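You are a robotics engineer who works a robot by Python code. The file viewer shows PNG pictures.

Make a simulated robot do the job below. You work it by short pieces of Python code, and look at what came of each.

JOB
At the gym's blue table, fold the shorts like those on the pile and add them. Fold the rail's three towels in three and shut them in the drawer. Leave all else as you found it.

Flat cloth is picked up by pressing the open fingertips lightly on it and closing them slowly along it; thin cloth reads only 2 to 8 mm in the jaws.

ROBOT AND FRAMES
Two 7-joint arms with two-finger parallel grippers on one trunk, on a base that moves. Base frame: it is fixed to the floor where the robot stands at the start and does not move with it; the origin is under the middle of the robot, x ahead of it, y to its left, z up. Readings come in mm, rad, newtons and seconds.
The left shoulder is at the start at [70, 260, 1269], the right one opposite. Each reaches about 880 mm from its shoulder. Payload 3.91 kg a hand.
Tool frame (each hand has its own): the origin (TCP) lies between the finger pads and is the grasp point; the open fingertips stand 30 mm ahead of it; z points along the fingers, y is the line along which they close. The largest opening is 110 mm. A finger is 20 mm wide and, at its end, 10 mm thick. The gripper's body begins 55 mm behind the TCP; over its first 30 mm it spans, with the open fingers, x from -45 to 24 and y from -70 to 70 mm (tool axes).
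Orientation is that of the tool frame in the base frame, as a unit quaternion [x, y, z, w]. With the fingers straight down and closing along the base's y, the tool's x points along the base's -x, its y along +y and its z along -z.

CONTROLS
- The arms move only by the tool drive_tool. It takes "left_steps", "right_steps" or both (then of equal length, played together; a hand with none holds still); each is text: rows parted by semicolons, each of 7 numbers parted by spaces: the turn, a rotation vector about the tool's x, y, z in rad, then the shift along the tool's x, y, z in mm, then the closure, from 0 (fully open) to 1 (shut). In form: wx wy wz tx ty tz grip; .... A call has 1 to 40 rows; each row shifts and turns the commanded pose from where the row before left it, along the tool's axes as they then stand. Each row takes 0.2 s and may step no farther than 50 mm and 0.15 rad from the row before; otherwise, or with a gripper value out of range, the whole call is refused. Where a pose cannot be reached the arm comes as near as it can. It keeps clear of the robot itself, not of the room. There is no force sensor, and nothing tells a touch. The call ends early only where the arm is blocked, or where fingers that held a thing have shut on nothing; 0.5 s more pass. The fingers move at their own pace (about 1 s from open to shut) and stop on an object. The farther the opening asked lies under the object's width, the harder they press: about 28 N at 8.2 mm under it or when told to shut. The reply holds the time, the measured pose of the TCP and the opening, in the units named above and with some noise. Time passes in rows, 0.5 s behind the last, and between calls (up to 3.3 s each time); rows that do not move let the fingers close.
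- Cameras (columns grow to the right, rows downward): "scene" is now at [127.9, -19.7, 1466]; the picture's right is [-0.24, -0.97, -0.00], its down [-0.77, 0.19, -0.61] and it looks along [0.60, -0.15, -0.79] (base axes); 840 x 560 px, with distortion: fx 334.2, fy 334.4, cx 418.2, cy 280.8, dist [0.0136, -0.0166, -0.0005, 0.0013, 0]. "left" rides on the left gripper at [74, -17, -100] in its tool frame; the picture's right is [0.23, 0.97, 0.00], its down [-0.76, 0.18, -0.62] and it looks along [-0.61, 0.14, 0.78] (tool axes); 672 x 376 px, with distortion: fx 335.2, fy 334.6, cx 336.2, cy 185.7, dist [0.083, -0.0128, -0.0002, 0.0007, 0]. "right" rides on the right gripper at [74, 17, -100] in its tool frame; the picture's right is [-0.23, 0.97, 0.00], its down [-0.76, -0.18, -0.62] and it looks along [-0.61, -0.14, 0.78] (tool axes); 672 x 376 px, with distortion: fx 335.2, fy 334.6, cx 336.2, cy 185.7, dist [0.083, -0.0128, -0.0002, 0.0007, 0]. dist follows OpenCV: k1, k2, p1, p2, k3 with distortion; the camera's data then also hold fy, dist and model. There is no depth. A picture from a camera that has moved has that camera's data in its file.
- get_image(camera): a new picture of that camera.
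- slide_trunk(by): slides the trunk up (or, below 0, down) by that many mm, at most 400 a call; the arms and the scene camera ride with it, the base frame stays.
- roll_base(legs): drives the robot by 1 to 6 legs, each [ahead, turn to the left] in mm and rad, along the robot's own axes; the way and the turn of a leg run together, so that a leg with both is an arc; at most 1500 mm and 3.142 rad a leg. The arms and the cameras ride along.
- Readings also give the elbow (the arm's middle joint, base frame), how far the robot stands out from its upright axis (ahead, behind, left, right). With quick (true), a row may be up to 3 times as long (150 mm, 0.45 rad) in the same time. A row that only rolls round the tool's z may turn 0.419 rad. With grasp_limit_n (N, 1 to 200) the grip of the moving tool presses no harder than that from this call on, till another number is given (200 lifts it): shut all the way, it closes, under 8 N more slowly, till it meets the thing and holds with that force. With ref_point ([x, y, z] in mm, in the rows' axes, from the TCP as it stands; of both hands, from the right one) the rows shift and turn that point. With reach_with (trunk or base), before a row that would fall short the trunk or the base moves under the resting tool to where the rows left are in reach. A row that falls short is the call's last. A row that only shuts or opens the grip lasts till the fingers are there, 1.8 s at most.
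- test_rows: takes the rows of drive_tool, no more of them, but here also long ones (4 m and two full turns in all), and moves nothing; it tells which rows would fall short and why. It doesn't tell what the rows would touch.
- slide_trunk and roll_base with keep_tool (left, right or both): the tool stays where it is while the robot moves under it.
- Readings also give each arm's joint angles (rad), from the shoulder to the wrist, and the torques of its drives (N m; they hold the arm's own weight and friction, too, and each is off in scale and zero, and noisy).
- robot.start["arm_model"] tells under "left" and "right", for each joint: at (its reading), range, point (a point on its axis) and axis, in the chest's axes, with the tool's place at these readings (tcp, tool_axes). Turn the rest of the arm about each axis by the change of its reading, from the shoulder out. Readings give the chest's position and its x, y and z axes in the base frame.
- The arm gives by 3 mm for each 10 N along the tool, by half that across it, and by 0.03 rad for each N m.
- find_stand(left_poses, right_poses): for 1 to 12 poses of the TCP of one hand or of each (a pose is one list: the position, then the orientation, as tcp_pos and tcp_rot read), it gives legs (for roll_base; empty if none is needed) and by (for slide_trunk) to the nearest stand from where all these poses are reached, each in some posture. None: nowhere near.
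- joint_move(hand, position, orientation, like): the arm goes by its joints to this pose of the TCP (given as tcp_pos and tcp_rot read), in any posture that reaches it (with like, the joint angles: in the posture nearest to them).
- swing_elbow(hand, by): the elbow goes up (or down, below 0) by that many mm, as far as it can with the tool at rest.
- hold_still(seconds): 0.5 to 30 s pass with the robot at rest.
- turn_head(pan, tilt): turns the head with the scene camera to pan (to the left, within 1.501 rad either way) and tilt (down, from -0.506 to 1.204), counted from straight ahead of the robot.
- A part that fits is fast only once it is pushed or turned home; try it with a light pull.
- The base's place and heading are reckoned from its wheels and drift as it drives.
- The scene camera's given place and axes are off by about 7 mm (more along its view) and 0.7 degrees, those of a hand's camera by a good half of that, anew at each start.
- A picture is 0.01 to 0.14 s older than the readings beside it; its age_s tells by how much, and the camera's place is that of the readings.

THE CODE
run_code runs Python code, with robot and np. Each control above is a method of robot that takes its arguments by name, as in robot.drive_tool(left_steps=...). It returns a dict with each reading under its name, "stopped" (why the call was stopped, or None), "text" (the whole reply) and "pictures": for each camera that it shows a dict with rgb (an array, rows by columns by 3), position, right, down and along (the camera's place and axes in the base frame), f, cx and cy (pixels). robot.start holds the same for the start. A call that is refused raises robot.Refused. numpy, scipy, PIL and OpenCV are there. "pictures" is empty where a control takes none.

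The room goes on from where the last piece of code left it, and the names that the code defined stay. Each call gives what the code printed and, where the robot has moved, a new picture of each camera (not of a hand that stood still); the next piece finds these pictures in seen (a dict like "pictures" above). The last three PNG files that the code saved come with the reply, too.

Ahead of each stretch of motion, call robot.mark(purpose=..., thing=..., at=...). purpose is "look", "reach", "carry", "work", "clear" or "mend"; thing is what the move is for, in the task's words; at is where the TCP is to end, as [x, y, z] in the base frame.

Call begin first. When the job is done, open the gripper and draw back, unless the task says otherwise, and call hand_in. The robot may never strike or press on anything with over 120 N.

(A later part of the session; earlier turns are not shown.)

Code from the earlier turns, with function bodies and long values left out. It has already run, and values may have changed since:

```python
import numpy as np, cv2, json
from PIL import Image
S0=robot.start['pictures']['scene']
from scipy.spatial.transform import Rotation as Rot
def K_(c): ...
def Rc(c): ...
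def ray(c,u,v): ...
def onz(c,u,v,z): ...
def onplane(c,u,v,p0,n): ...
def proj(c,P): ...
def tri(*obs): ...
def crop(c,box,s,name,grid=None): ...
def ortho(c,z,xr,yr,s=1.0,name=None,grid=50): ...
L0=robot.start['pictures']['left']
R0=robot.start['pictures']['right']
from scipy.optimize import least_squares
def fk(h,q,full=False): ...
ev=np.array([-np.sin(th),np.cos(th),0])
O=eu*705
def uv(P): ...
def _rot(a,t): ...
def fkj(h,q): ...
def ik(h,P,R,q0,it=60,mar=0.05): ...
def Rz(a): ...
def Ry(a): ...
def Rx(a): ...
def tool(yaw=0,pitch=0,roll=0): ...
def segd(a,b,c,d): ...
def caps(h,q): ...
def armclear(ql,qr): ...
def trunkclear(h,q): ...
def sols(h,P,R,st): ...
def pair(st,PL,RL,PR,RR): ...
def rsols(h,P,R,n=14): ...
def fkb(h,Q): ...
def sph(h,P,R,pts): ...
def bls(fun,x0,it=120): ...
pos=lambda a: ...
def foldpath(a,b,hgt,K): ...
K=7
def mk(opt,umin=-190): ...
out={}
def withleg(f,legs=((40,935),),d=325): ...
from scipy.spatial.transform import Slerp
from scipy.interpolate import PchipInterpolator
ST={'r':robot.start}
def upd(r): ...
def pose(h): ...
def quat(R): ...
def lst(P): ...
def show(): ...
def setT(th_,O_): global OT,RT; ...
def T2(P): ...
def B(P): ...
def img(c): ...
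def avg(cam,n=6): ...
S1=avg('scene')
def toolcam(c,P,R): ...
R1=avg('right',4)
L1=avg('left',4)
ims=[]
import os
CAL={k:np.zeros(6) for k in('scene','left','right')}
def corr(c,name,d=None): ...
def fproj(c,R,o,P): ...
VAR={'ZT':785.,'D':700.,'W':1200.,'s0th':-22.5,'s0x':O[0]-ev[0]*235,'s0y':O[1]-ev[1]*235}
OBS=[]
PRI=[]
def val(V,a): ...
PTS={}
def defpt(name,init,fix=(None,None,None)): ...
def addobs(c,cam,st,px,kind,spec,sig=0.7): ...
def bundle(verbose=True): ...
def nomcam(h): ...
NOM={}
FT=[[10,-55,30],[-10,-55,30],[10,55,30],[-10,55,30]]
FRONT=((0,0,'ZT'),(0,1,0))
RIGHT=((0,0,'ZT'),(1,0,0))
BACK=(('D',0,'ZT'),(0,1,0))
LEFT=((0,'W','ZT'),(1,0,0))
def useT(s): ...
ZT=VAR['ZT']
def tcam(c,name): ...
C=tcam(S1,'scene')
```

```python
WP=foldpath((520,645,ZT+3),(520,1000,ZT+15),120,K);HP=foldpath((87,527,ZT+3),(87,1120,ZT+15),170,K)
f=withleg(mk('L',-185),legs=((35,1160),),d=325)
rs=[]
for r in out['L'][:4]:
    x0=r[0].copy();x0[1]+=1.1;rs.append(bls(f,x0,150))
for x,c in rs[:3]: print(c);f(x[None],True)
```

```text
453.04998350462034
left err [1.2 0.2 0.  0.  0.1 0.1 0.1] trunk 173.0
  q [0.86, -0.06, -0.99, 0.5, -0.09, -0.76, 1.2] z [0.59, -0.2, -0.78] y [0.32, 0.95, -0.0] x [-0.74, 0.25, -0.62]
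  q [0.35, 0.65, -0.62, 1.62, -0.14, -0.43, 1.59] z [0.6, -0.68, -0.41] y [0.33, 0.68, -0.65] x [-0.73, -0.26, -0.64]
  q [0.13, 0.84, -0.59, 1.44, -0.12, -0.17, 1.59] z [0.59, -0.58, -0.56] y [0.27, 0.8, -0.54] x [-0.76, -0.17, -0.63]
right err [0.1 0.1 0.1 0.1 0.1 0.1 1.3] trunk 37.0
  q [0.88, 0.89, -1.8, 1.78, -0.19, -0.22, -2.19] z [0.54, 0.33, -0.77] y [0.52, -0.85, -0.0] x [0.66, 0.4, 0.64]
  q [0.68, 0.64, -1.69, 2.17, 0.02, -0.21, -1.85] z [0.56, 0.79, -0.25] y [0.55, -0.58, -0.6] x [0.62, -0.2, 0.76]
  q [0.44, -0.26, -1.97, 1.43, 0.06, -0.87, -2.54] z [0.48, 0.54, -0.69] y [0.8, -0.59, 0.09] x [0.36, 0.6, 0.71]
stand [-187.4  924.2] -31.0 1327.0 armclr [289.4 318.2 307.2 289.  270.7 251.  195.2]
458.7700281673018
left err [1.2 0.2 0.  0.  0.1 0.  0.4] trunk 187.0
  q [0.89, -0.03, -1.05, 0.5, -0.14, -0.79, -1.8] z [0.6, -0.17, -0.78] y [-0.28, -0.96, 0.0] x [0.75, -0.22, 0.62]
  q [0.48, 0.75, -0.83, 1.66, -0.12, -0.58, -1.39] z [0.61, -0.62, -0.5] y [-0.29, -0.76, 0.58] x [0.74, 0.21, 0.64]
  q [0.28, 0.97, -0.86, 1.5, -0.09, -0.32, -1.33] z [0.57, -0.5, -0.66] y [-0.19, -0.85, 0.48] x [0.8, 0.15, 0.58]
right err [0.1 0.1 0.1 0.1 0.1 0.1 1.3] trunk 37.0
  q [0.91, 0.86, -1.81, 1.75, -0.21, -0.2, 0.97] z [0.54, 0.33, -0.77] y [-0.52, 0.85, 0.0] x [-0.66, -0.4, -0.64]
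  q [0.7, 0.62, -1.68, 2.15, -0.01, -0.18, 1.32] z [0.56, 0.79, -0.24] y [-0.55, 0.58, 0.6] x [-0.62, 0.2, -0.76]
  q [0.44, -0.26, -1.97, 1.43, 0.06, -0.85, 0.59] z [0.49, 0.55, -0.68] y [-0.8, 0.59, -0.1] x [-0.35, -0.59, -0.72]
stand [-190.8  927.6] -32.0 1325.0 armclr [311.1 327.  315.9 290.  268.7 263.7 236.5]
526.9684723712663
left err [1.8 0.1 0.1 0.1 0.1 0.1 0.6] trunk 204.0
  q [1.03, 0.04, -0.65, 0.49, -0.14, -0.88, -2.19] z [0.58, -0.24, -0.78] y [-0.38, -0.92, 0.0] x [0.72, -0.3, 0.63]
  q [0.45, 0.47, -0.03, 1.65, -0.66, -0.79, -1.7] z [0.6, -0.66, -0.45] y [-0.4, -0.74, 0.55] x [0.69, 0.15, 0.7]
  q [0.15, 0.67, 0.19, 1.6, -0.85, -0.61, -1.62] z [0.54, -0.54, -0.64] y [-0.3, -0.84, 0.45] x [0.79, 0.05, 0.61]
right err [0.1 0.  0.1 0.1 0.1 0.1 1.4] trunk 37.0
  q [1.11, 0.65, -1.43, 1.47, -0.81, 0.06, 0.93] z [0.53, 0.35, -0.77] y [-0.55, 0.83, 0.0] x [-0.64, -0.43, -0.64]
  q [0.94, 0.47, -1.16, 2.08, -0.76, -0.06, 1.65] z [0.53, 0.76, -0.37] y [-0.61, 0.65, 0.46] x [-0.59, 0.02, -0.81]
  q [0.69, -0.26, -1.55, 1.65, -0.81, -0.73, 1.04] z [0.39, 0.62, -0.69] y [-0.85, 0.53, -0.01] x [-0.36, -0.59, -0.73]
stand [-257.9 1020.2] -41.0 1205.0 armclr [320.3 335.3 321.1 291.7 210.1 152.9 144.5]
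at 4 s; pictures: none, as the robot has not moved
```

```python
def base_uv():
    x,y,h=ST['r']['robot x, y, heading'];p=T2([x,y,0]);return np.array([p[0],p[1],np.degrees(h-np.arctan2(RT[1,0],RT[0,0]))])
def simlegs(s,legs):
    u,v,h=s[0],s[1],np.radians(s[2])
    for d,a in legs:
        if abs(a)<1e-6: u+=d*np.cos(h);v+=d*np.sin(h)
        else: u+=d/a*(np.sin(h+a)-np.sin(h));v+=-d/a*(np.cos(h+a)-np.cos(h));h+=a
    return np.array([u,v,np.degrees(h)])
s=base_uv();goal=np.array([-195,925])
sol=least_squares(lambda x:simlegs(s,[(160,x[0]),(x[1],0)])[:2]-goal,[.6,700]).x;print(s,sol.round(3),simlegs(s,[(160,sol[0]),(sol[1],0)]))
robot.mark(purpose='reach',thing='shorts',at=lst(B((520,645,830))))
upd(robot.turn_head(pan=-0.75,tilt=0.85))
r=upd(robot.roll_base(legs=[[160,float(sol[0])],[float(sol[1]-300),0]]));show();print(base_uv())
```

```text
[-701.   237.1   22.6] [  0.6 702.1] [-195.   925.    56.8]
t 9.5 base [484.0, 269.9, 0.602] chest [485.0, 270.8, 1268.0]
left tcp [829.1 867.4 998.1] uv [-264.7 1353.2  998.1] z [0.22, 0.59, -0.78] y [0.94, -0.35, -0.0] open 110.0 q [0.64, -0.19, 0.55, 1.82, -1.39, -1.84, -2.15]
right tcp [1061.8  208.   933. ] uv [201.9 832.5 933. ] z [0.0, 0.0, -1.0] y [-0.83, 0.55, 0.0] open 110.0 q [1.68, 0.96, -2.0, 2.0, -1.23, -0.09, 2.59]
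[-355.8  669.2   56.9]
at 10 s; pictures: scene, right, left
```

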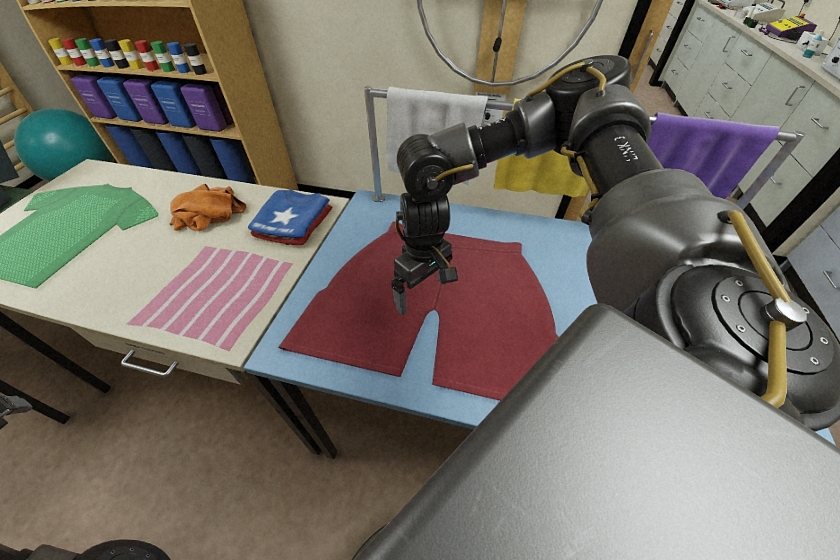

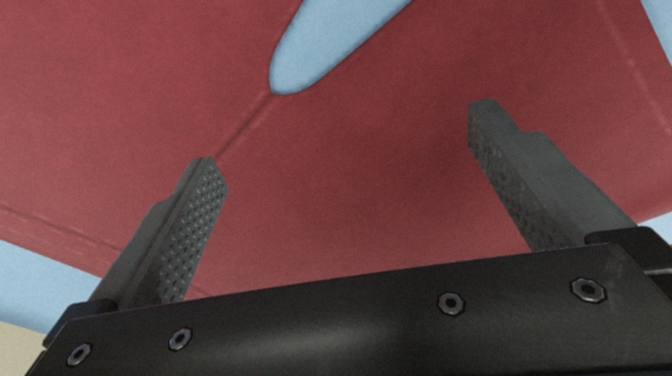

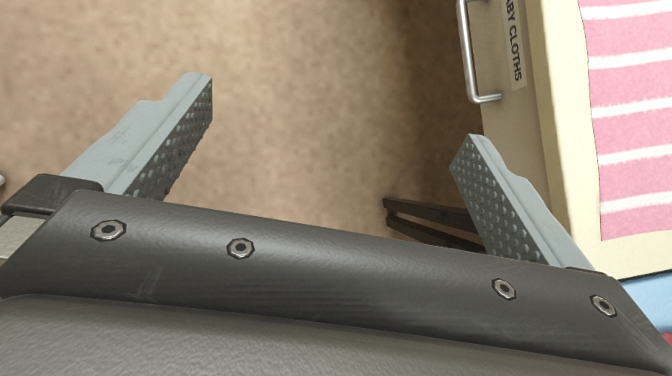

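```python
S2=avg('scene',4);R2=avg('right',2);L2=avg('left',2)
crop(S2,(230,170,600,470),4,'a.png',10)
crop(R2,(230,0,420,130),5,'b.png',10)
```

```text
at 10 s; pictures: a.png, b.png
```

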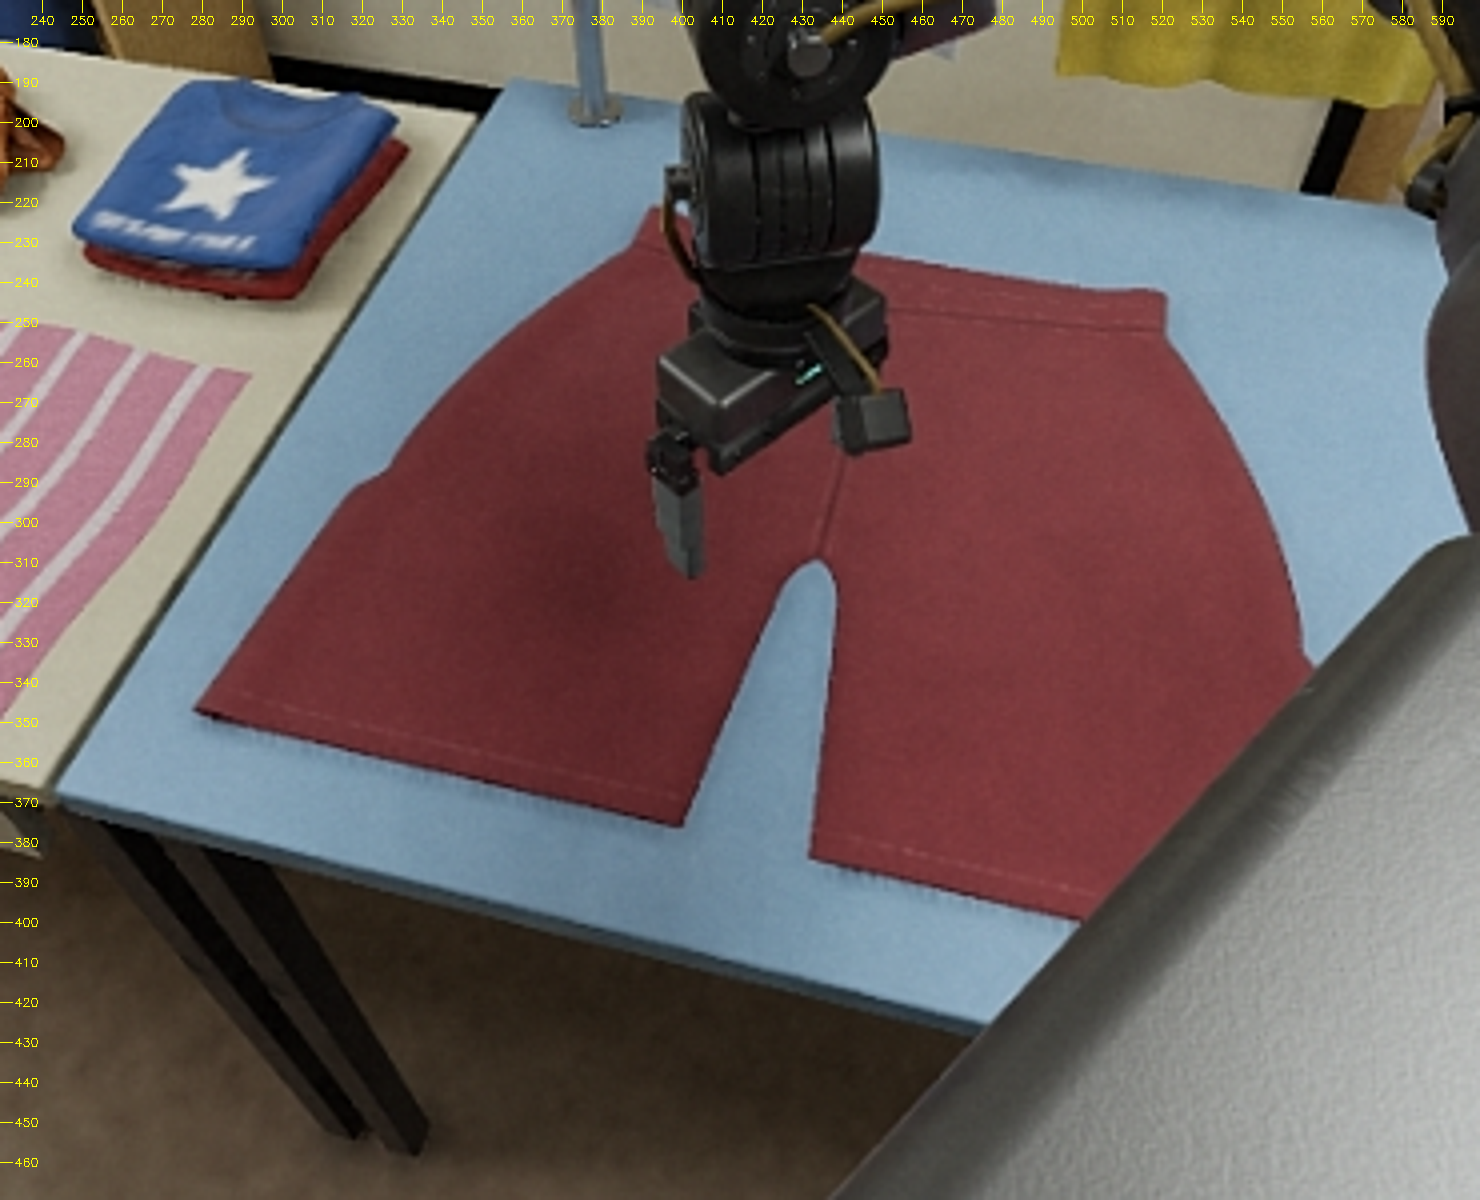

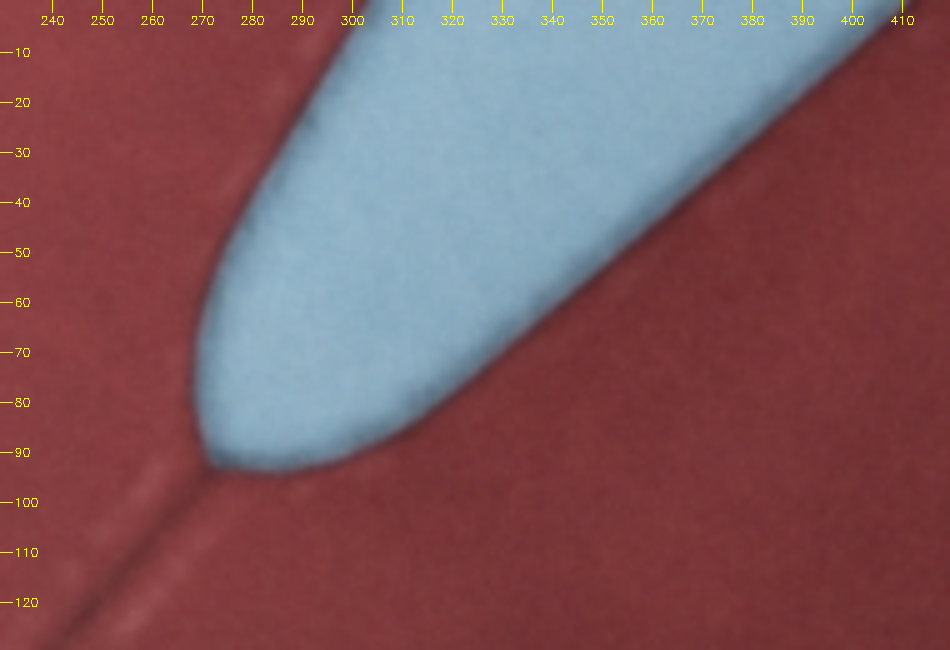

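```python
def newstand(s,prev):
    for a in('th','x','y'): VAR[s+a]=VAR[prev+a]
    PRI.append(lambda V,s=s,prev=prev:[(V[s+'th']-V[prev+'th'])/1.5,(V[s+'x']-V[prev+'x'])/30,(V[s+'y']-V[prev+'y'])/30])
newstand('s1','s0')
VAR['ZS']=ZT+3;PRI.append(lambda V:(V['ZS']-V['ZT']-3)/1.5)
for k,p in dict(cr=(252,822),hLi=(61,856),hRi=(63,786)).items(): defpt(k,p+(0,),(None,None,'ZS'))
defpt('hLo',(67,1148,795));defpt('wR',(556,624,800));defpt('wL',(560,1028,810))
for p,k in(((285,189.5),'cr'),((248,229),'hLi'),((271.5,231),'hRi'),((156.5,217),'hLo'),((368,144.5),'wR'),((266.5,133.5),'wL')): addobs(S1,'scene','s0',p,'pt',k)
for p,k in(((433.8,309),'cr'),((400,376),'hLi'),((431.7,384),'hRi'),((277.5,347),'hLo'),((521,243),'wR'),((392.5,220.7),'wL'),((243,367.5),'cFL'),((357.5,189),'cBL'),((333,458.5),'fL')): addobs(S2,'scene','s1',p,'pt',k)
addobs(R2,'right','s1',(271.7,93),'pt','cr',1.2)
addobs(S2,'scene','s1',(476,425.5),'line',FRONT);addobs(S2,'scene','s1',(575,220.5),'line',BACK)
bundle();useT('s1');ZT=VAR['ZT'];print(base_uv())
```

```text
cost 32.3 65
ZT 792.3(4.2), D 702.2(4.6), W 1187.2(6.5), s0th -22.5(0.1), s0x 553.6(3.4), s0y -482.0(2.5), dBLu 5.8(3.4), dBLv 658.5(1.7), dBLz 658.3(2.8), hLu -28.2(3.6), hLv 426.2(1.3), hLz 701.1(1.9), hRv 299.0(2.3), fLu 22.3(3.7), fLv 1142.9(3.8), fRv 28.6(3.5), s1th -22.4(0.2), s1x 553.8(3.7), s1y -489.0(4.7), ZS 795.7(4.2), cru 251.3(1.9), crv 817.1(4.3), hLiu 61.2(1.7), hLiv 850.3(4.6), hRiu 61.0(1.7), hRiv 780.7(4.2), hLou 61.2(3.3), hLov 1135.0(7.3), hLoz 800.1(6.4), wRu 544.5(7.7), wRv 617.4(3.7), wRz 801.4(6.8), wLu 548.3(9.0), wLv 1010.6(7.1), wLz 806.2(7.7)
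{'scene': array([-2.1,  0.7,  7.7,  3.7,  2.7, -5. ]), 'left': array([-2.1,  3.9,  0.3, -5. , -0.5,  1. ]), 'right': array([-0.3, -6.2,  0.3,  2.2, -3.1, -2.3])}
[-353.6  675.1   56.9]
at 10 s; pictures: none, as the robot has not moved
```

```python
s=base_uv();d=np.linalg.norm(np.array([-195,920])-s[:2]);print(d,simlegs(s,[(d,0)]))
robot.mark(purpose='reach',thing='shorts',at=lst(B((520,645,830))))
r=upd(robot.roll_base(legs=[[float(d),0],[0,float(np.radians(-33-s[2]))]]))
upd(robot.turn_head(pan=0.35,tilt=0.95));show();print(base_uv())
```

```text
291.78209700638394 [-194.2  919.5   56.9]
t 17.4 base [719.8, 430.0, -0.954] chest [718.5, 428.9, 1268.0]
left tcp [1321.9   96.5  998.8] uv [487.1 834.  998.8] z [0.59, -0.21, -0.78] y [-0.33, -0.94, -0.0] open 110.0 q [0.64, -0.19, 0.55, 1.82, -1.39, -1.84, -2.16]
right tcp [ 666.9 -149.2  933. ] uv [-24.9 357.3 933. ] z [0.0, 0.0, -1.0] y [0.54, 0.84, 0.0] open 110.0 q [1.67, 0.96, -2.0, 2.0, -1.23, -0.09, 2.59]
[-196.6  913.   -32.3]
at 17 s; pictures: scene, right, left
```

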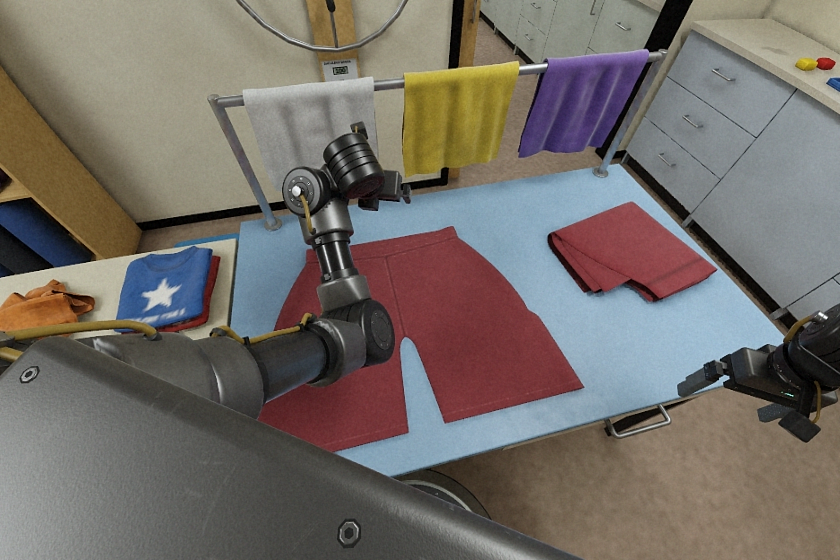

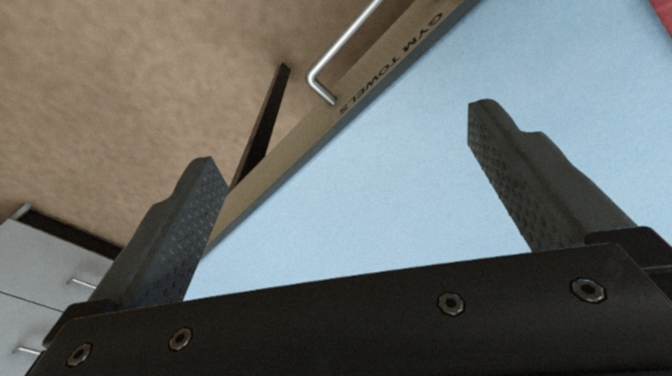

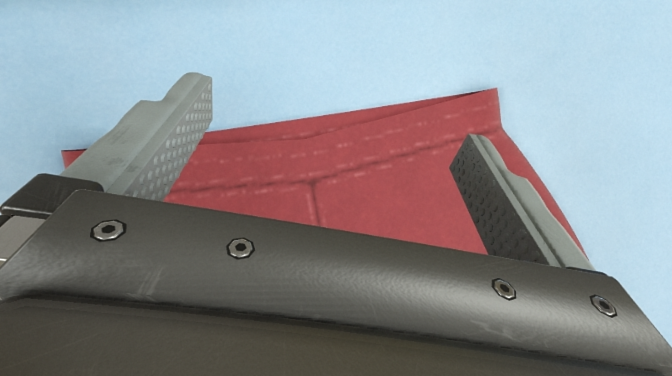

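```python
S3=avg('scene',6);R3=avg('right',2);L3=avg('left',3)
crop(S3,(530,150,800,340),6,'a.png',10)
crop(S3,(220,200,690,490),3.5,'b.png',10)
crop(L3,(40,60,620,260),3,'c.png',20)
```

```text
at 17 s; pictures: a.png, b.png, c.png
```

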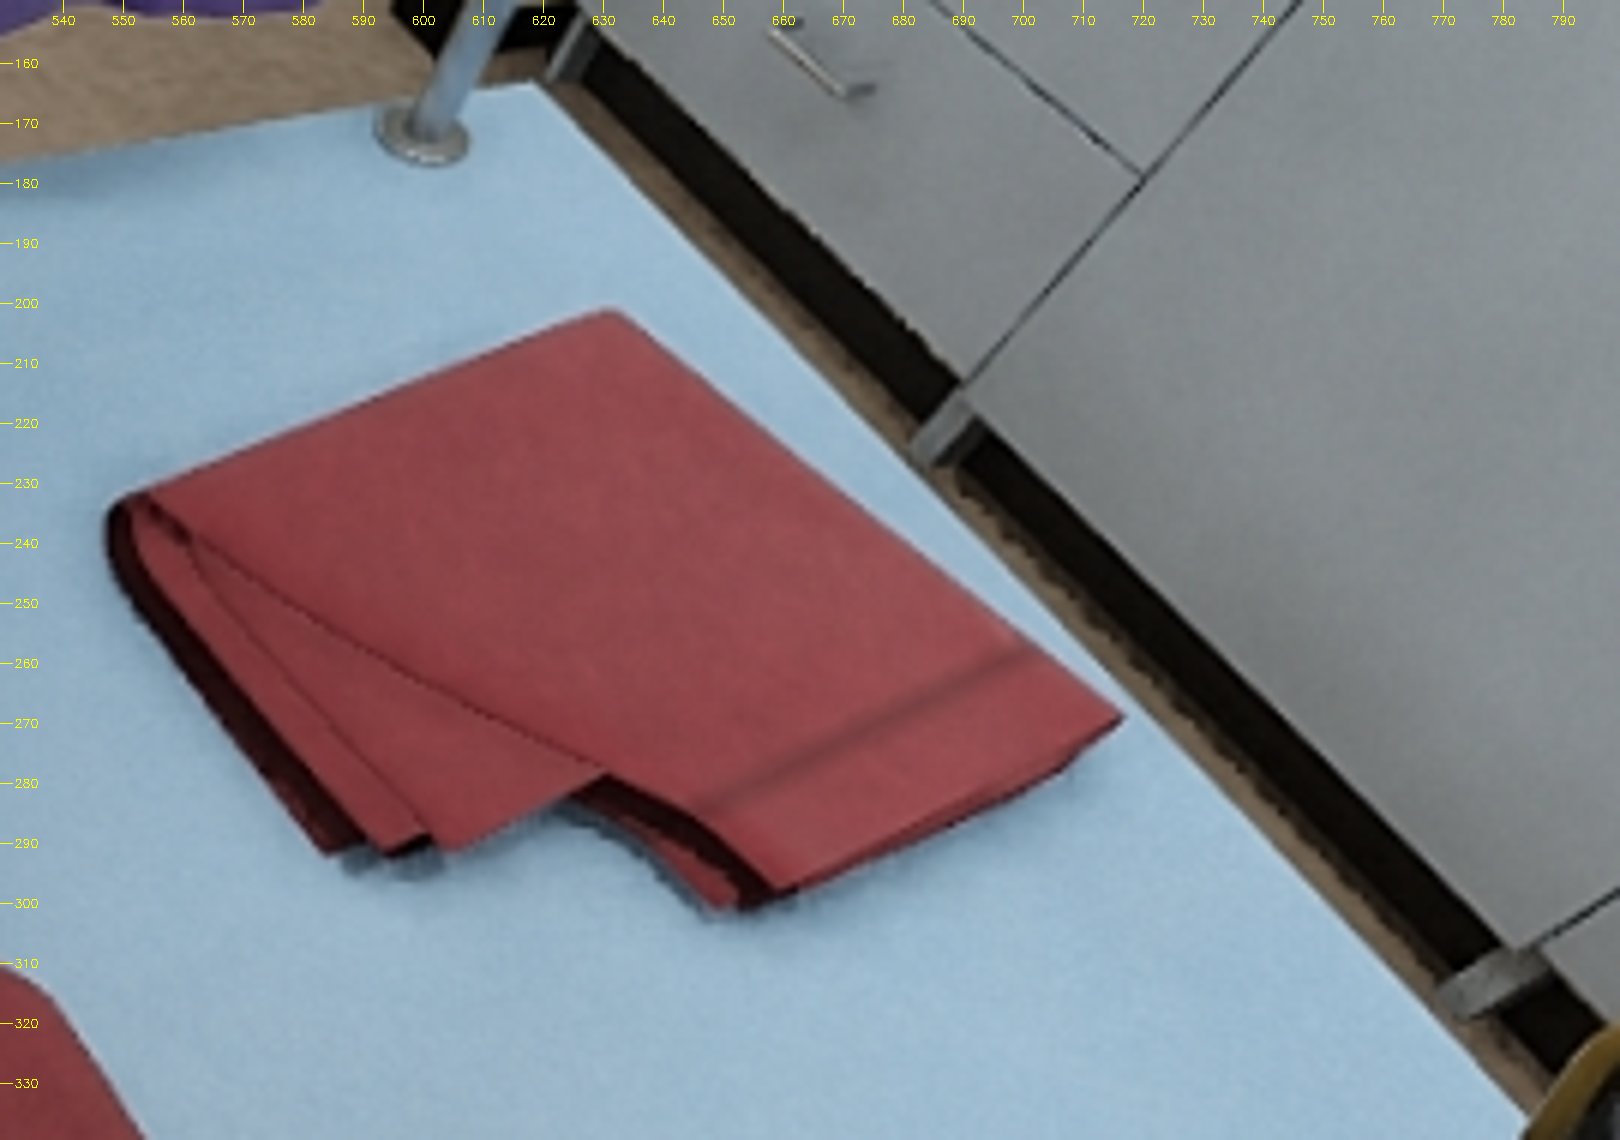

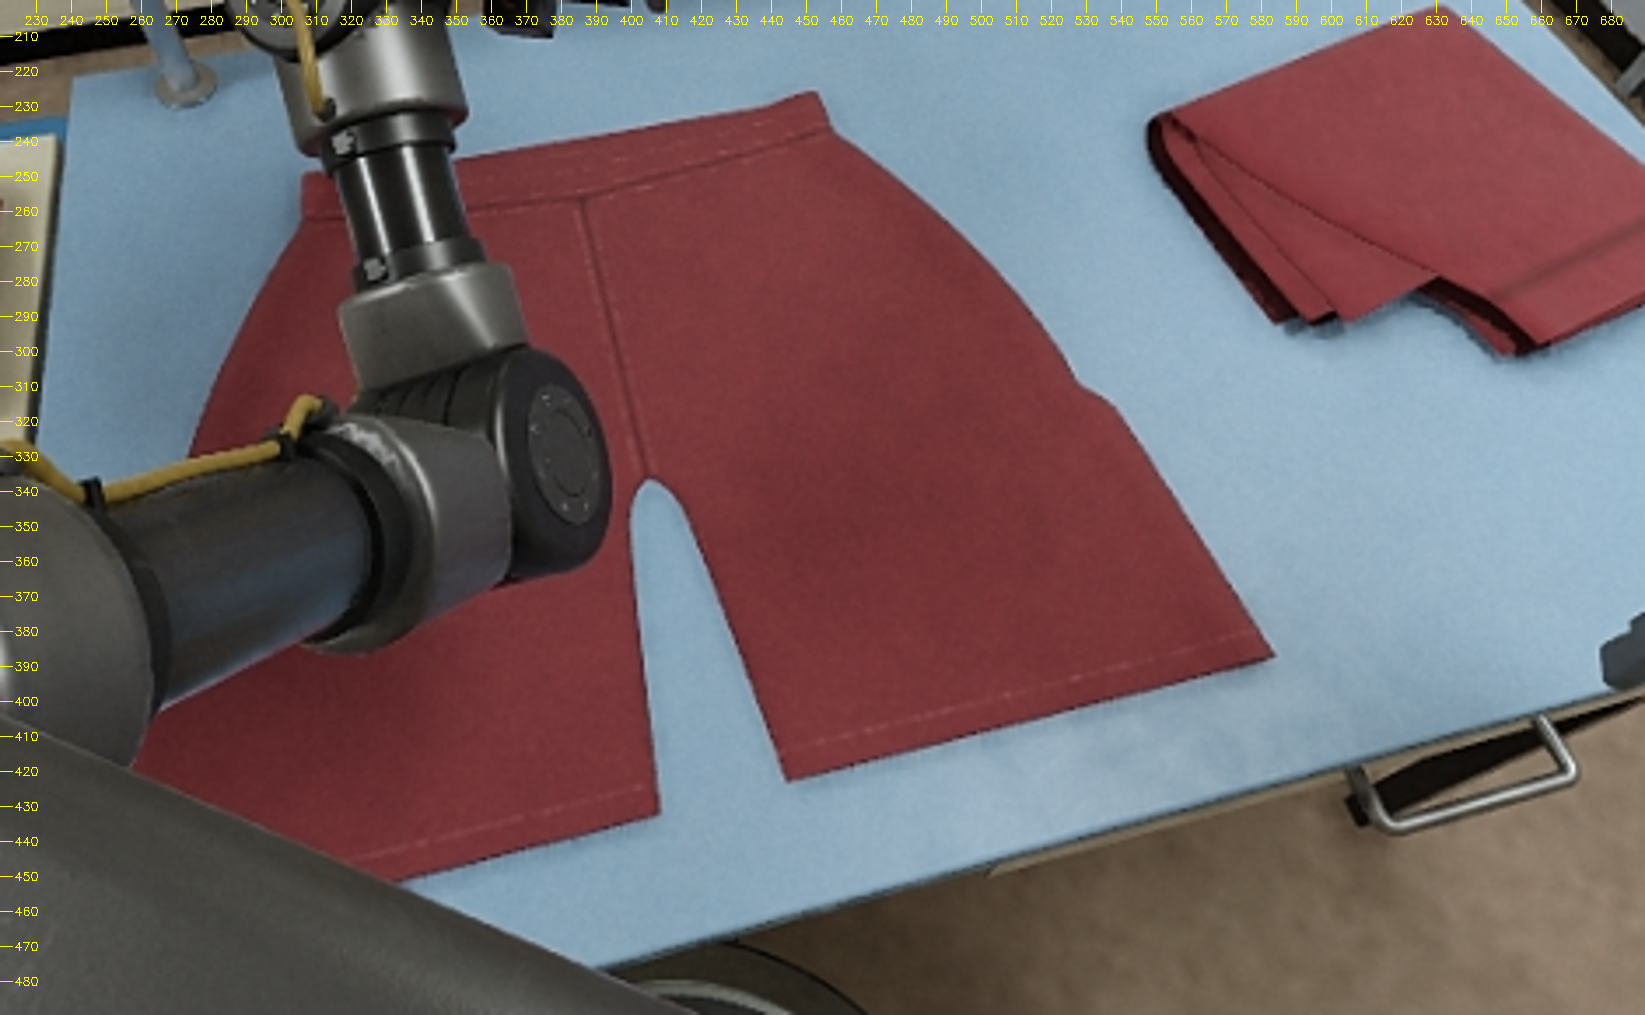

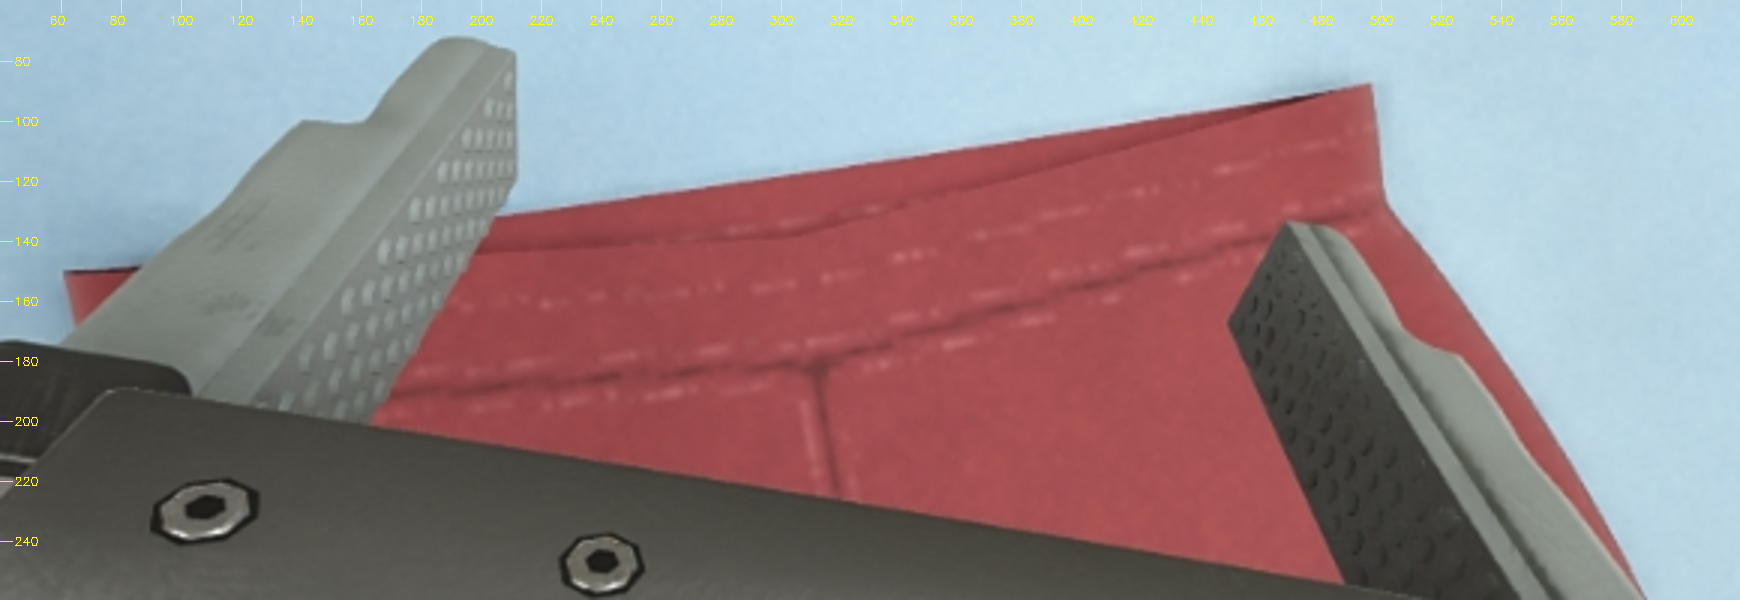

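```python
newstand('s2','s1')
defpt('hRo',(65,497,797));defpt('wC',(490,817,0),(None,None,'ZS'));defpt('pW',(262,45,815));defpt('pF',(540,100,815));defpt('pFL',(480,375,815));defpt('pWL',(225,235,815))
for p,k in(((405.3,336.3),'cr'),((408.2,432),'hLi'),((444.4,422.8),'hRi'),((584,387.2),'hRo'),((453.3,225.5),'wR'),((305.8,249),'wL'),((618.5,163),'cBR'),((240.3,221.7),'cBL'),((385.6,256),'wC'),((617,434.5),'hL'),((668.5,420.5),'hR'),((502.5,450),'dBL'),((717,269),'pW'),((632,200.7),'pF'),((552,231),'pFL'),((659,298),'pWL')): addobs(S3,'scene','s2',p,'pt',k,.7 if k[0] not in 'p' and k not in('hL','hR') else 1.2)
for p,k in(((369,241),'hRo'),((310,149.7),'wC'),((534,211),'pW'),((511,157.8),'pF'),((431,161),'pFL'),((467.5,213),'pWL')): addobs(S1,'scene','s0',p,'pt',k,1)
for p,k in(((496.5,87),'wR'),((60.5,150),'wL'),((311.5,182),'wC')): addobs(L3,'left','s2',p,'pt',k,1)
addobs(S3,'scene','s2',(392,476),'line',FRONT);addobs(S3,'scene','s2',(660,402),'line',FRONT);addobs(S3,'scene','s2',(783,336),'line',RIGHT);addobs(S3,'scene','s2',(231,326),'line',LEFT)
addobs(R3,'right','s2',(312,78),'pt','hR',1.5);addobs(R3,'right','s2',(285,63),'pt','fR',2)
bundle();useT('s2');ZT=VAR['ZT'];print(base_uv())
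```

```text
res scene s0 [490. 388.] pt [-1.5 -0.9]
  res right s2 [285.  63.] pt [-4.2  2.4]
cost 58.5 106
ZT 795.2(1.6), D 699.6(2.3), W 1180.6(3.0), s0th -22.4(0.1), s0x 552.4(1.5), s0y -480.1(1.4), dBLu 6.7(1.3), dBLv 656.3(1.4), dBLz 661.2(2.3), hLu -26.8(1.2), hLv 425.2(1.1), hLz 703.1(1.7), hRv 299.5(1.7), fLu 26.1(2.2), fLv 1139.2(3.0), fRv 31.9(3.1), s1th -22.3(0.2), s1x 556.2(2.6), s1y -484.8(2.7), ZS 799.3(1.7), cru 249.8(1.4), crv 812.0(2.0), hLiu 60.5(1.1), hLiv 846.7(2.2), hRiu 60.3(1.1), hRiv 777.8(2.0), hLou 61.4(3.2), hLov 1129.9(4.9), hLoz 802.3(5.1), wRu 538.8(1.9), wRv 614.2(2.0), wRz 806.8(2.0), wLu 540.5(1.9), wLv 1004.5(2.4), wLz 812.5(2.3), s2th -20.9(0.1), s2x 578.6(2.0), s2y -489.1(2.3), hRou 59.2(1.6), hRov 495.3(2.2), hRoz 804.4(3.4), wCu 479.5(1.6), wCv 811.5(2.1), pWu 237.6(3.4), pWv 45.2(3.5), pWz 821.8(3.9), pFu 495.8(5.5), pFv 107.1(4.0), pFz 828.4(4.6), pFLu 447.5(5.3), pFLv 372.5(3.1), pFLz 820.1(4.7), pWLu 198.7(3.1), pWLv 235.4(2.9), pWLz 821.5(3.8)
{'scene': array([-5.2,  1. ,  9. ,  4.7,  4.5, -5.6]), 'left': array([-2.3,  3.8,  0.3, -5.9,  0.7,  1.5]), 'right': array([-0.6, -6.7,  0.2, -1.3, -0.3, -3.4])}
[-195.3  909.2  -33.8]
at 17 s; pictures: none, as the robot has not moved
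```

```python
from scipy.interpolate import CubicSpline
from scipy.spatial.transform import RotationSpline
CMD={}
def sync(h=None):
    for k in ([h] if h else ('left','right')): CMD[k]=pose(k)
sync();OPEN={'left':110.,'right':110.}
def tipT(h,meas=False):
    P,R=pose(h) if meas else CMD[h];return T2(P+30*R[:,2]),RT.T@R
def mkrows(h,path,start=None):
    """path: list of (tip in table frame, R in table frame, opening)"""
    P,R=start or CMD[h];rows=[]
    for tip,Rt,op in path:
        R2=RT@Rt;P2=B(tip)-30*R2[:,2]
        w=Rot.from_matrix(R.T@R2).as_rotvec();t=R.T@(P2-P)
        rows.append('%.4f %.4f %.4f %.2f %.2f %.2f %.4f'%(*w,*t,np.clip(1-op/110,0,1)));P,R=P2,R2
    return ';'.join(rows),(P,R)
def curve(keys,ts=None):
    """keys: list of (tip,R,open) -> f(s), s in 0..1"""
    ts=np.linspace(0,1,len(keys)) if ts is None else np.array(ts,float)/ts[-1]
    Ps=np.array([k[0] for k in keys],float);fp=PchipInterpolator(ts,Ps)
    rv=np.array([Rot.from_matrix(k[1]).as_quat() for k in keys])
    for i in range(1,len(rv)):
        if rv[i]@rv[i-1]<0: rv[i]*=-1
    fq=PchipInterpolator(ts,rv) if len(keys)>2 else None
    sl=Slerp(ts,Rot.from_quat(rv));op=[k[2] for k in keys]
    return lambda s:(fp(s),(Rot.from_quat(fq(s)) if fq else sl(np.clip(s,0,1))).as_matrix(),float(np.interp(s,ts,op)))
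def ease(s,a=.2):
    s=np.asarray(s,float);v=1/(1-a)
    return np.where(s<a,v*s*s/(2*a),np.where(s>1-a,1-v*(1-s)**2/(2*a),v*(s-a/2)))
def sample(fs,vmax=40,wmax=.135,nmin=2,a=.2):
    for N in range(nmin,200):
        ss=np.r_[0,ease(np.arange(1,N+1)/N,a)];ok=True;out={}
        for h,f in fs.items():
            p=[f(float(s)) for s in ss];out[h]=p[1:]
            for x,y in zip(p,p[1:]):
                if np.linalg.norm((y[0]-30*y[1][:,2])-(x[0]-30*x[1][:,2]))>vmax or Rot.from_matrix(x[1].T@y[1]).magnitude()>wmax: ok=False;break
            if not ok:break
        if ok: return out
def cur(h): t,R=tipT(h);return (t,R,OPEN[h])
def plan(vmax=40,wmax=.135,ts=None,nmin=2,a=.2,start=None,**keys):
    return sample({h:curve([(start or {}).get(h) or cur(h)]+list(k),ts) for h,k in keys.items()},vmax,wmax,nmin,a)
def cat(*ps): return {h:sum((p[h] for p in ps),[]) for h in ps[0]}
def last(p): return {h:p[h][-1] for h in p}
def test(p,step=1):
    n=len(next(iter(p.values())));step=max(step,int(np.ceil(n/40)))
    idx=sorted(set(list(range(n-1,-1,-step))))
    r=robot.test_rows(**{h+'_steps':mkrows(h,[p[h][i] for i in idx])[0] for h in p});print('test rows',len(idx),'of',n,':',r['text'][:1500]);return r
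LAST={}
def run(p,**kw):
    n=len(next(iter(p.values())))
    for i in range(0,n,40):
        a={};e={}
        for h in p: a[h+'_steps'],e[h]=mkrows(h,p[h][i:i+40])
        r=upd(robot.drive_tool(**a,**kw));LAST['r']=r
        for h in p:
            CMD[h]=e[h];OPEN[h]=p[h][i:i+40][-1][2]
        if r.get('stopped'):
            for h in p: sync(h)
            print(r['text'][:600]);break
    for h in p:
        t,R=tipT(h,True);t0,R0_=p[h][-1][:2];print(h,'tip',t,'err',t-t0,'rot err %.3f'%Rot.from_matrix(R.T@R0_).magnitude(),'open',ST['r'][h+'_opening'],'q',np.round(ST['r'][h+'_joint angles'],2).tolist(),'elbow',T2(ST['r'][h+'_elbow']))
    print('rows',n,'t',ST['r']['t'],'chest z',ST['r']['chest position'][2]);return r
def mark(purpose,thing,p):
    k=p[next(iter(p))][-1];robot.mark(purpose=purpose,thing=thing,at=lst(B(k[0]-30*k[1][:,2])))
def arc(a,b,K,f=.96,z0=0):
    a=np.array(a,float);b=np.array(b,float);s=np.linspace(0,np.pi,K);r=np.linalg.norm((b-a)[:2])/2
    rho=1-(1-f)*np.sin(s)**.5-0.10*np.sin(2*s)**2
    P=(a+b)/2-(b-a)/2*(rho*np.cos(s))[:,None];P[:,2]+=r*rho*np.sin(s);return P
K=9
WP=arc((518,652,ZT+3),(518,972,ZT+18),K);HP=arc((82,534,ZT+3),(82,1090,ZT+18),K);print(WP,HP)
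bs=base_uv();f0=mk('L',0)
def f(X,show=False):
    r=f0(X,show);return np.concatenate([r,20*(X[:,:3]*[200,200,57.3]-bs)],1)
x=rs[1][0];Qa=x[4:].reshape(2,7,7);Qi=np.array([[np.interp(np.linspace(0,6,K),np.arange(7),Qa[j,:,i]) for i in range(7)] for j in range(2)]).transpose(0,2,1)
x,c=bls(f,np.r_[x[:4],Qi.ravel()],200);print(c);f(x[None],True);X1=x
```

```text
[[518.  652.  798.2]
 [518.  675.2 855.9]
 [518.  714.  899.1]
 [518.  756.2 937.8]
 [518.  812.  959.3]
 [518.  867.8 943. ]
 [518.  910.  908.3]
 [518.  948.8 868.8]
 [518.  972.  813.2]] [[  82.   534.   798.2]
 [  82.   574.4  897.7]
 [  82.   641.7  971.4]
 [  82.   715.  1037.2]
 [  82.   812.  1072.6]
 [  82.   909.  1042.4]
 [  82.   982.3  980.6]
 [  82.  1049.6  910.5]
 [  82.  1090.   813.2]]
420.42028842448303
left err [0.8 0.2 0.  0.  0.  0.  0.  0.  0.2] trunk 184.0
  q [0.85, 0.04, -1.08, 0.56, -0.14, -0.85, -1.67] z [0.61, -0.11, -0.79] y [-0.18, -0.98, 0.0] x [0.77, -0.14, 0.62]
  q [0.43, 0.81, -0.77, 1.74, -0.11, -0.62, -1.25] z [0.62, -0.61, -0.49] y [-0.19, -0.73, 0.66] x [0.76, 0.32, 0.57]
  q [0.23, 0.93, -0.82, 1.47, -0.03, -0.33, -1.28] z [0.59, -0.49, -0.65] y [-0.11, -0.84, 0.53] x [0.8, 0.24, 0.55]
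right err [0.1 0.  0.  0.  0.  0.  0.5 0.1 1.5] trunk 37.0
  q [0.91, 0.77, -1.86, 1.71, -0.2, -0.2, 0.94] z [0.53, 0.36, -0.77] y [-0.56, 0.83, 0.0] x [-0.64, -0.43, -0.63]
  q [0.7, 0.61, -1.61, 2.17, 0.01, 0.05, 1.5] z [0.52, 0.85, 0.02] y [-0.59, 0.34, 0.73] x [-0.62, 0.39, -0.68]
  q [0.43, -0.26, -1.93, 1.41, -0.07, -0.85, 0.63] z [0.45, 0.52, -0.73] y [-0.81, 0.58, -0.08] x [-0.38, -0.62, -0.68]
stand [-195.3  909.2] -34.0 1351.0 armclr [302.2 312.4 309.5 302.6 285.6 268.1 260.7 255.4 225.7]
at 17 s; pictures: none, as the robot has not moved
```

```python
def orients(x,K):
    Rb=Rz(x[2]);return {h:[Rb@R for R in fkb(h,x[4+j*7*K:4+(j+1)*7*K].reshape(K,7))[1]] for j,h in enumerate(('left','right'))}
OR=orients(X1,K)
RL0=tool(-10,36)@Rz(np.pi);RR0=tool(25,33)
print(RL0.round(2).tolist(),RR0.round(2).tolist())
def lowest(R): return 10*abs(R[2,0])   # tip centre above its lowest edge
def mkfold():
    ap=plan(left=[(np.array([518,640,ZT+45]),RL0,40)],right=[(np.array([82,520,ZT+45]),RR0,40)])
    g={'left':[(WP[0]+[0,0,3],RL0,0)],'right':[(HP[0]+[0,0,3],RR0,0)]}
    fo=plan(start=last(g),left=[(WP[k]+[0,0,5],OR['left'][k],0) for k in range(1,K)],right=[(HP[k]+[0,0,5],OR['right'][k],0) for k in range(1,K)])
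    return ap,g,fo
ap,g,fo=mkfold();print(len(ap['left']),len(fo['left']))
r=test(cat(ap,g,fo));print({k:v for k,v in r.items() if k not in('text','pictures')})
```

```text
[[0.8, -0.17, 0.58], [-0.14, -0.98, -0.1], [0.59, 0.0, -0.81]] [[-0.76, -0.42, 0.49], [-0.35, 0.91, 0.23], [-0.54, 0.0, -0.84]]
11 45
test rows 29 of 57 : right hand would fall short: row 27, 28, 29 (row 27: the arm would meet the robot's body; short by 10.0 mm and 0.087 rad; the last pose is in reach with the trunk moved by -650.0 mm; with reach_with the robot looks for a place from which the rows are in reach)
{'stopped': None, 'right hand would fall short': "row 27, 28, 29 (row 27: the arm would meet the robot's body; short by 10.0 mm and 0.087 rad; the last pose is in reach with the trunk moved by -650.0 mm; with reach_with the robot looks for a place from which the rows are in reach)"}
at 17 s; pictures: scene
```

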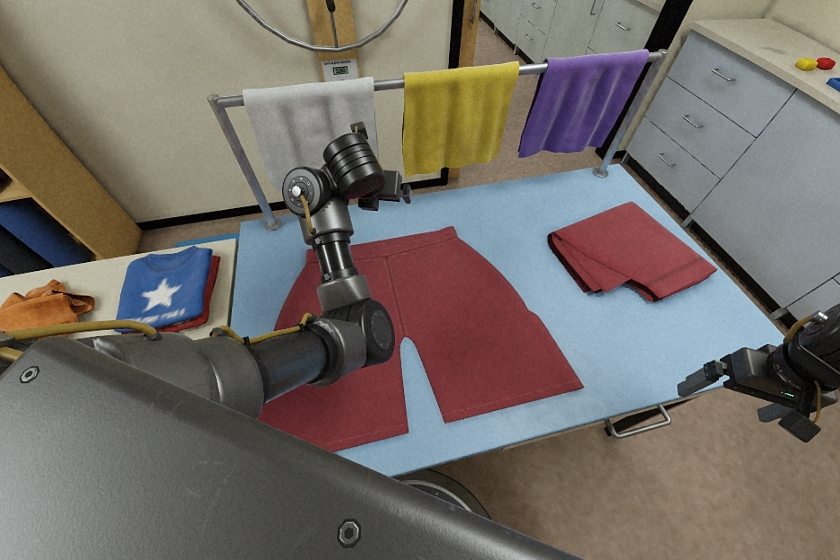

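```python
robot.mark(purpose='reach',thing='shorts',at=lst(B((520,645,830))))
upd(robot.slide_trunk(by=70));sync();show()
ap,g,fo=mkfold();r=test(cat(ap,g,fo))
```

```text
t 18.9 base [719.8, 430.0, -0.954] chest [718.7, 428.6, 1337.6]
left tcp [1322.2   96.6 1068.2] uv [ 486.3  812.1 1068.2] z [0.59, -0.22, -0.78] y [-0.35, -0.94, -0.0] open 110.0 q [0.64, -0.19, 0.55, 1.82, -1.38, -1.84, -2.16]
right tcp [ 667.1 -149.4 1002.6] uv [ -38.3  349.  1002.6] z [-0.0, -0.0, -1.0] y [0.56, 0.83, -0.0] open 110.0 q [1.68, 0.96, -2.0, 2.0, -1.23, -0.09, 2.59]
test rows 29 of 57 : right hand would fall short: row 27, 28, 29 (row 27: the arm would meet the robot's body; short by 14.0 mm and 0.122 rad; the last pose is in reach with the trunk moved by -700.0 mm; with reach_with the robot looks for a place from which the rows are in reach)
at 19 s; pictures: scene, right, left
```

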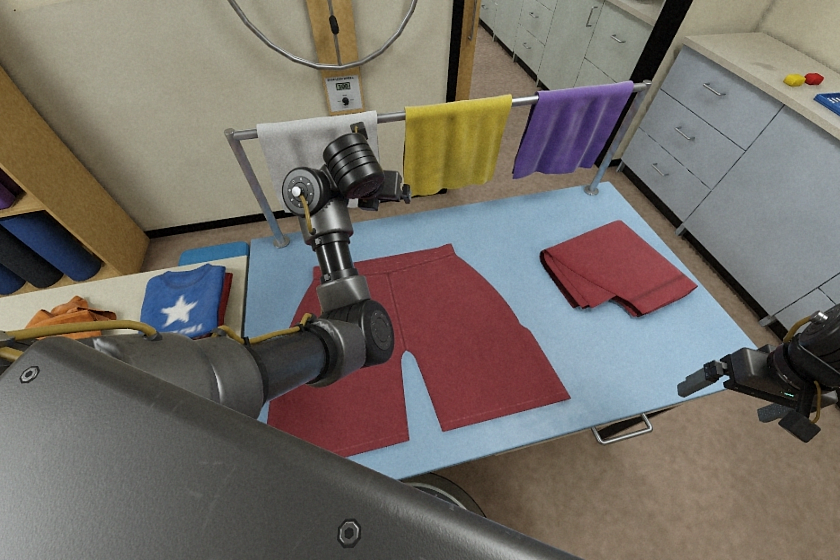

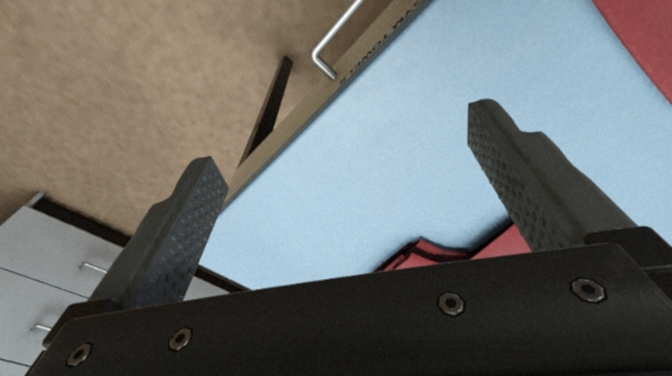

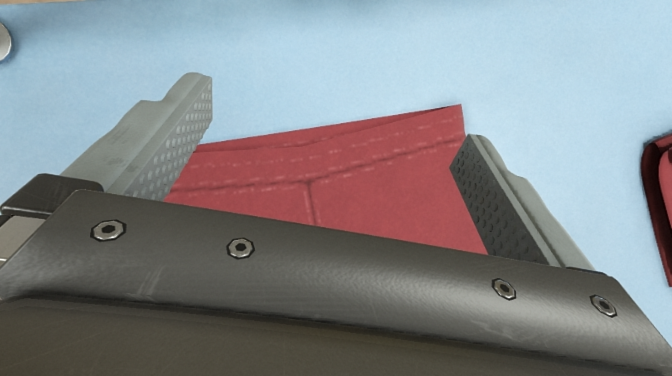

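```python
def tq(p,step=1):
    n=len(next(iter(p.values())));step=max(step,int(np.ceil(n/40)))
    idx=sorted(set(list(range(n-1,-1,-step))))
    r=robot.test_rows(**{h+'_steps':mkrows(h,[p[h][i] for i in idx])[0] for h in p});t=r['text']
    return ('ok' if 'would fall short' not in t else t[:150])+' /%d'%len(idx)
def tl(az,tilt,spin=0): return tool(az,tilt)@Rz(np.radians(spin))
def leanspin(az,tilt,R0_):
    """spin about the tool axis that keeps the held ridge best along u"""
    rid=R0_.T@np.array([1.,0,0]);sp=np.arange(-120,121,2);return sp[np.argmax([(tl(az,tilt,s)@rid)[0] for s in sp])]
for az in (30,50,70):
    for tilt in (20,32,44,54):
        s=leanspin(az,tilt,RR0);Re=tl(az,tilt,s)
        ks=[(HP[k]+[0,0,5],OR['right'][k],0) for k in range(1,5)]
        sl=Slerp([0,1],Rot.from_matrix([OR['right'][4],Re]))
        ks+=[(HP[k]+[0,0,5],sl((k-4)/4).as_matrix(),0) for k in range(5,9)]
        fo=plan(start=last(g),right=ks)
        up=Re@RR0.T@np.array([0,0,1.])
        print(az,tilt,s,up.round(2).tolist(),tq(cat({'right':ap['right']},{'right':g['right']},fo),2))
```

```text
30 20 2 [0.2, 0.1, 0.97] right hand would fall short: row 19, 20, 21, 22 (row 19: the arm would meet the robot's body; short by 44.0 mm and 0.157 rad; no clear posture reaches /22
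30 32 6 [0.04, -0.04, 1.0] right hand would fall short: row 18, 19, 20 (row 18: the arm would meet the robot's body; short by 55.0 mm and 0.157 rad; no clear posture reaches the /20
30 44 10 [-0.12, -0.18, 0.98] right hand would fall short: row 18, 19, 20 (row 18: the arm would meet the robot's body; short by 40.0 mm and 0.105 rad; no clear posture reaches the /20
30 54 16 [-0.25, -0.32, 0.92] right hand would fall short: row 19, 20 (row 19: the arm would meet the robot's body; short by 44.0 mm and 0.087 rad; the last pose is in reach with t /20
50 20 22 [0.28, 0.01, 0.96] right hand would fall short: row 18, 19, 20, 21 (row 18: the arm would meet the robot's body; short by 19.0 mm and 0.07 rad; no clear posture reaches  /21
50 32 26 [0.16, -0.18, 0.97] right hand would fall short: row 17, 18, 19 (row 17: the arm would meet the robot's body; short by 25.0 mm and 0.07 rad; the last pose is in reach wit /19
50 44 30 [0.05, -0.36, 0.93] right hand would fall short: row 18, 19 (row 18: the arm would meet the robot's body; short by 40.0 mm and 0.087 rad; the last pose is in reach with t /19
50 54 34 [-0.03, -0.51, 0.86] right hand would fall short: row 20 (row 20: the arm would meet the robot's body; short by 9.0 mm and 0.017 rad; the last pose is in reach with the tr /20
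70 20 42 [0.37, -0.04, 0.93] right hand would fall short: row 18, 19, 20, 21 (row 18: the arm would meet the robot's body; short by 11.0 mm and 0.035 rad; no clear posture reaches /21
70 32 44 [0.32, -0.23, 0.92] right hand would fall short: row 17, 18, 19 (row 17: the arm would meet the robot's body; short by 15.0 mm and 0.035 rad; the last pose is in reach wi /19
70 44 46 [0.26, -0.43, 0.87] right hand would fall short: row 18, 19 (row 18: the arm would meet the robot's body; short by 20.0 mm and 0.035 rad; the last pose is in reach with t /19
70 54 48 [0.22, -0.57, 0.79] right hand would fall short: row 19 (row 19: the arm would meet the robot's body; short by 8.0 mm and 0.017 rad; the last pose is in reach with the tr /19
at 19 s; pictures: scene
```

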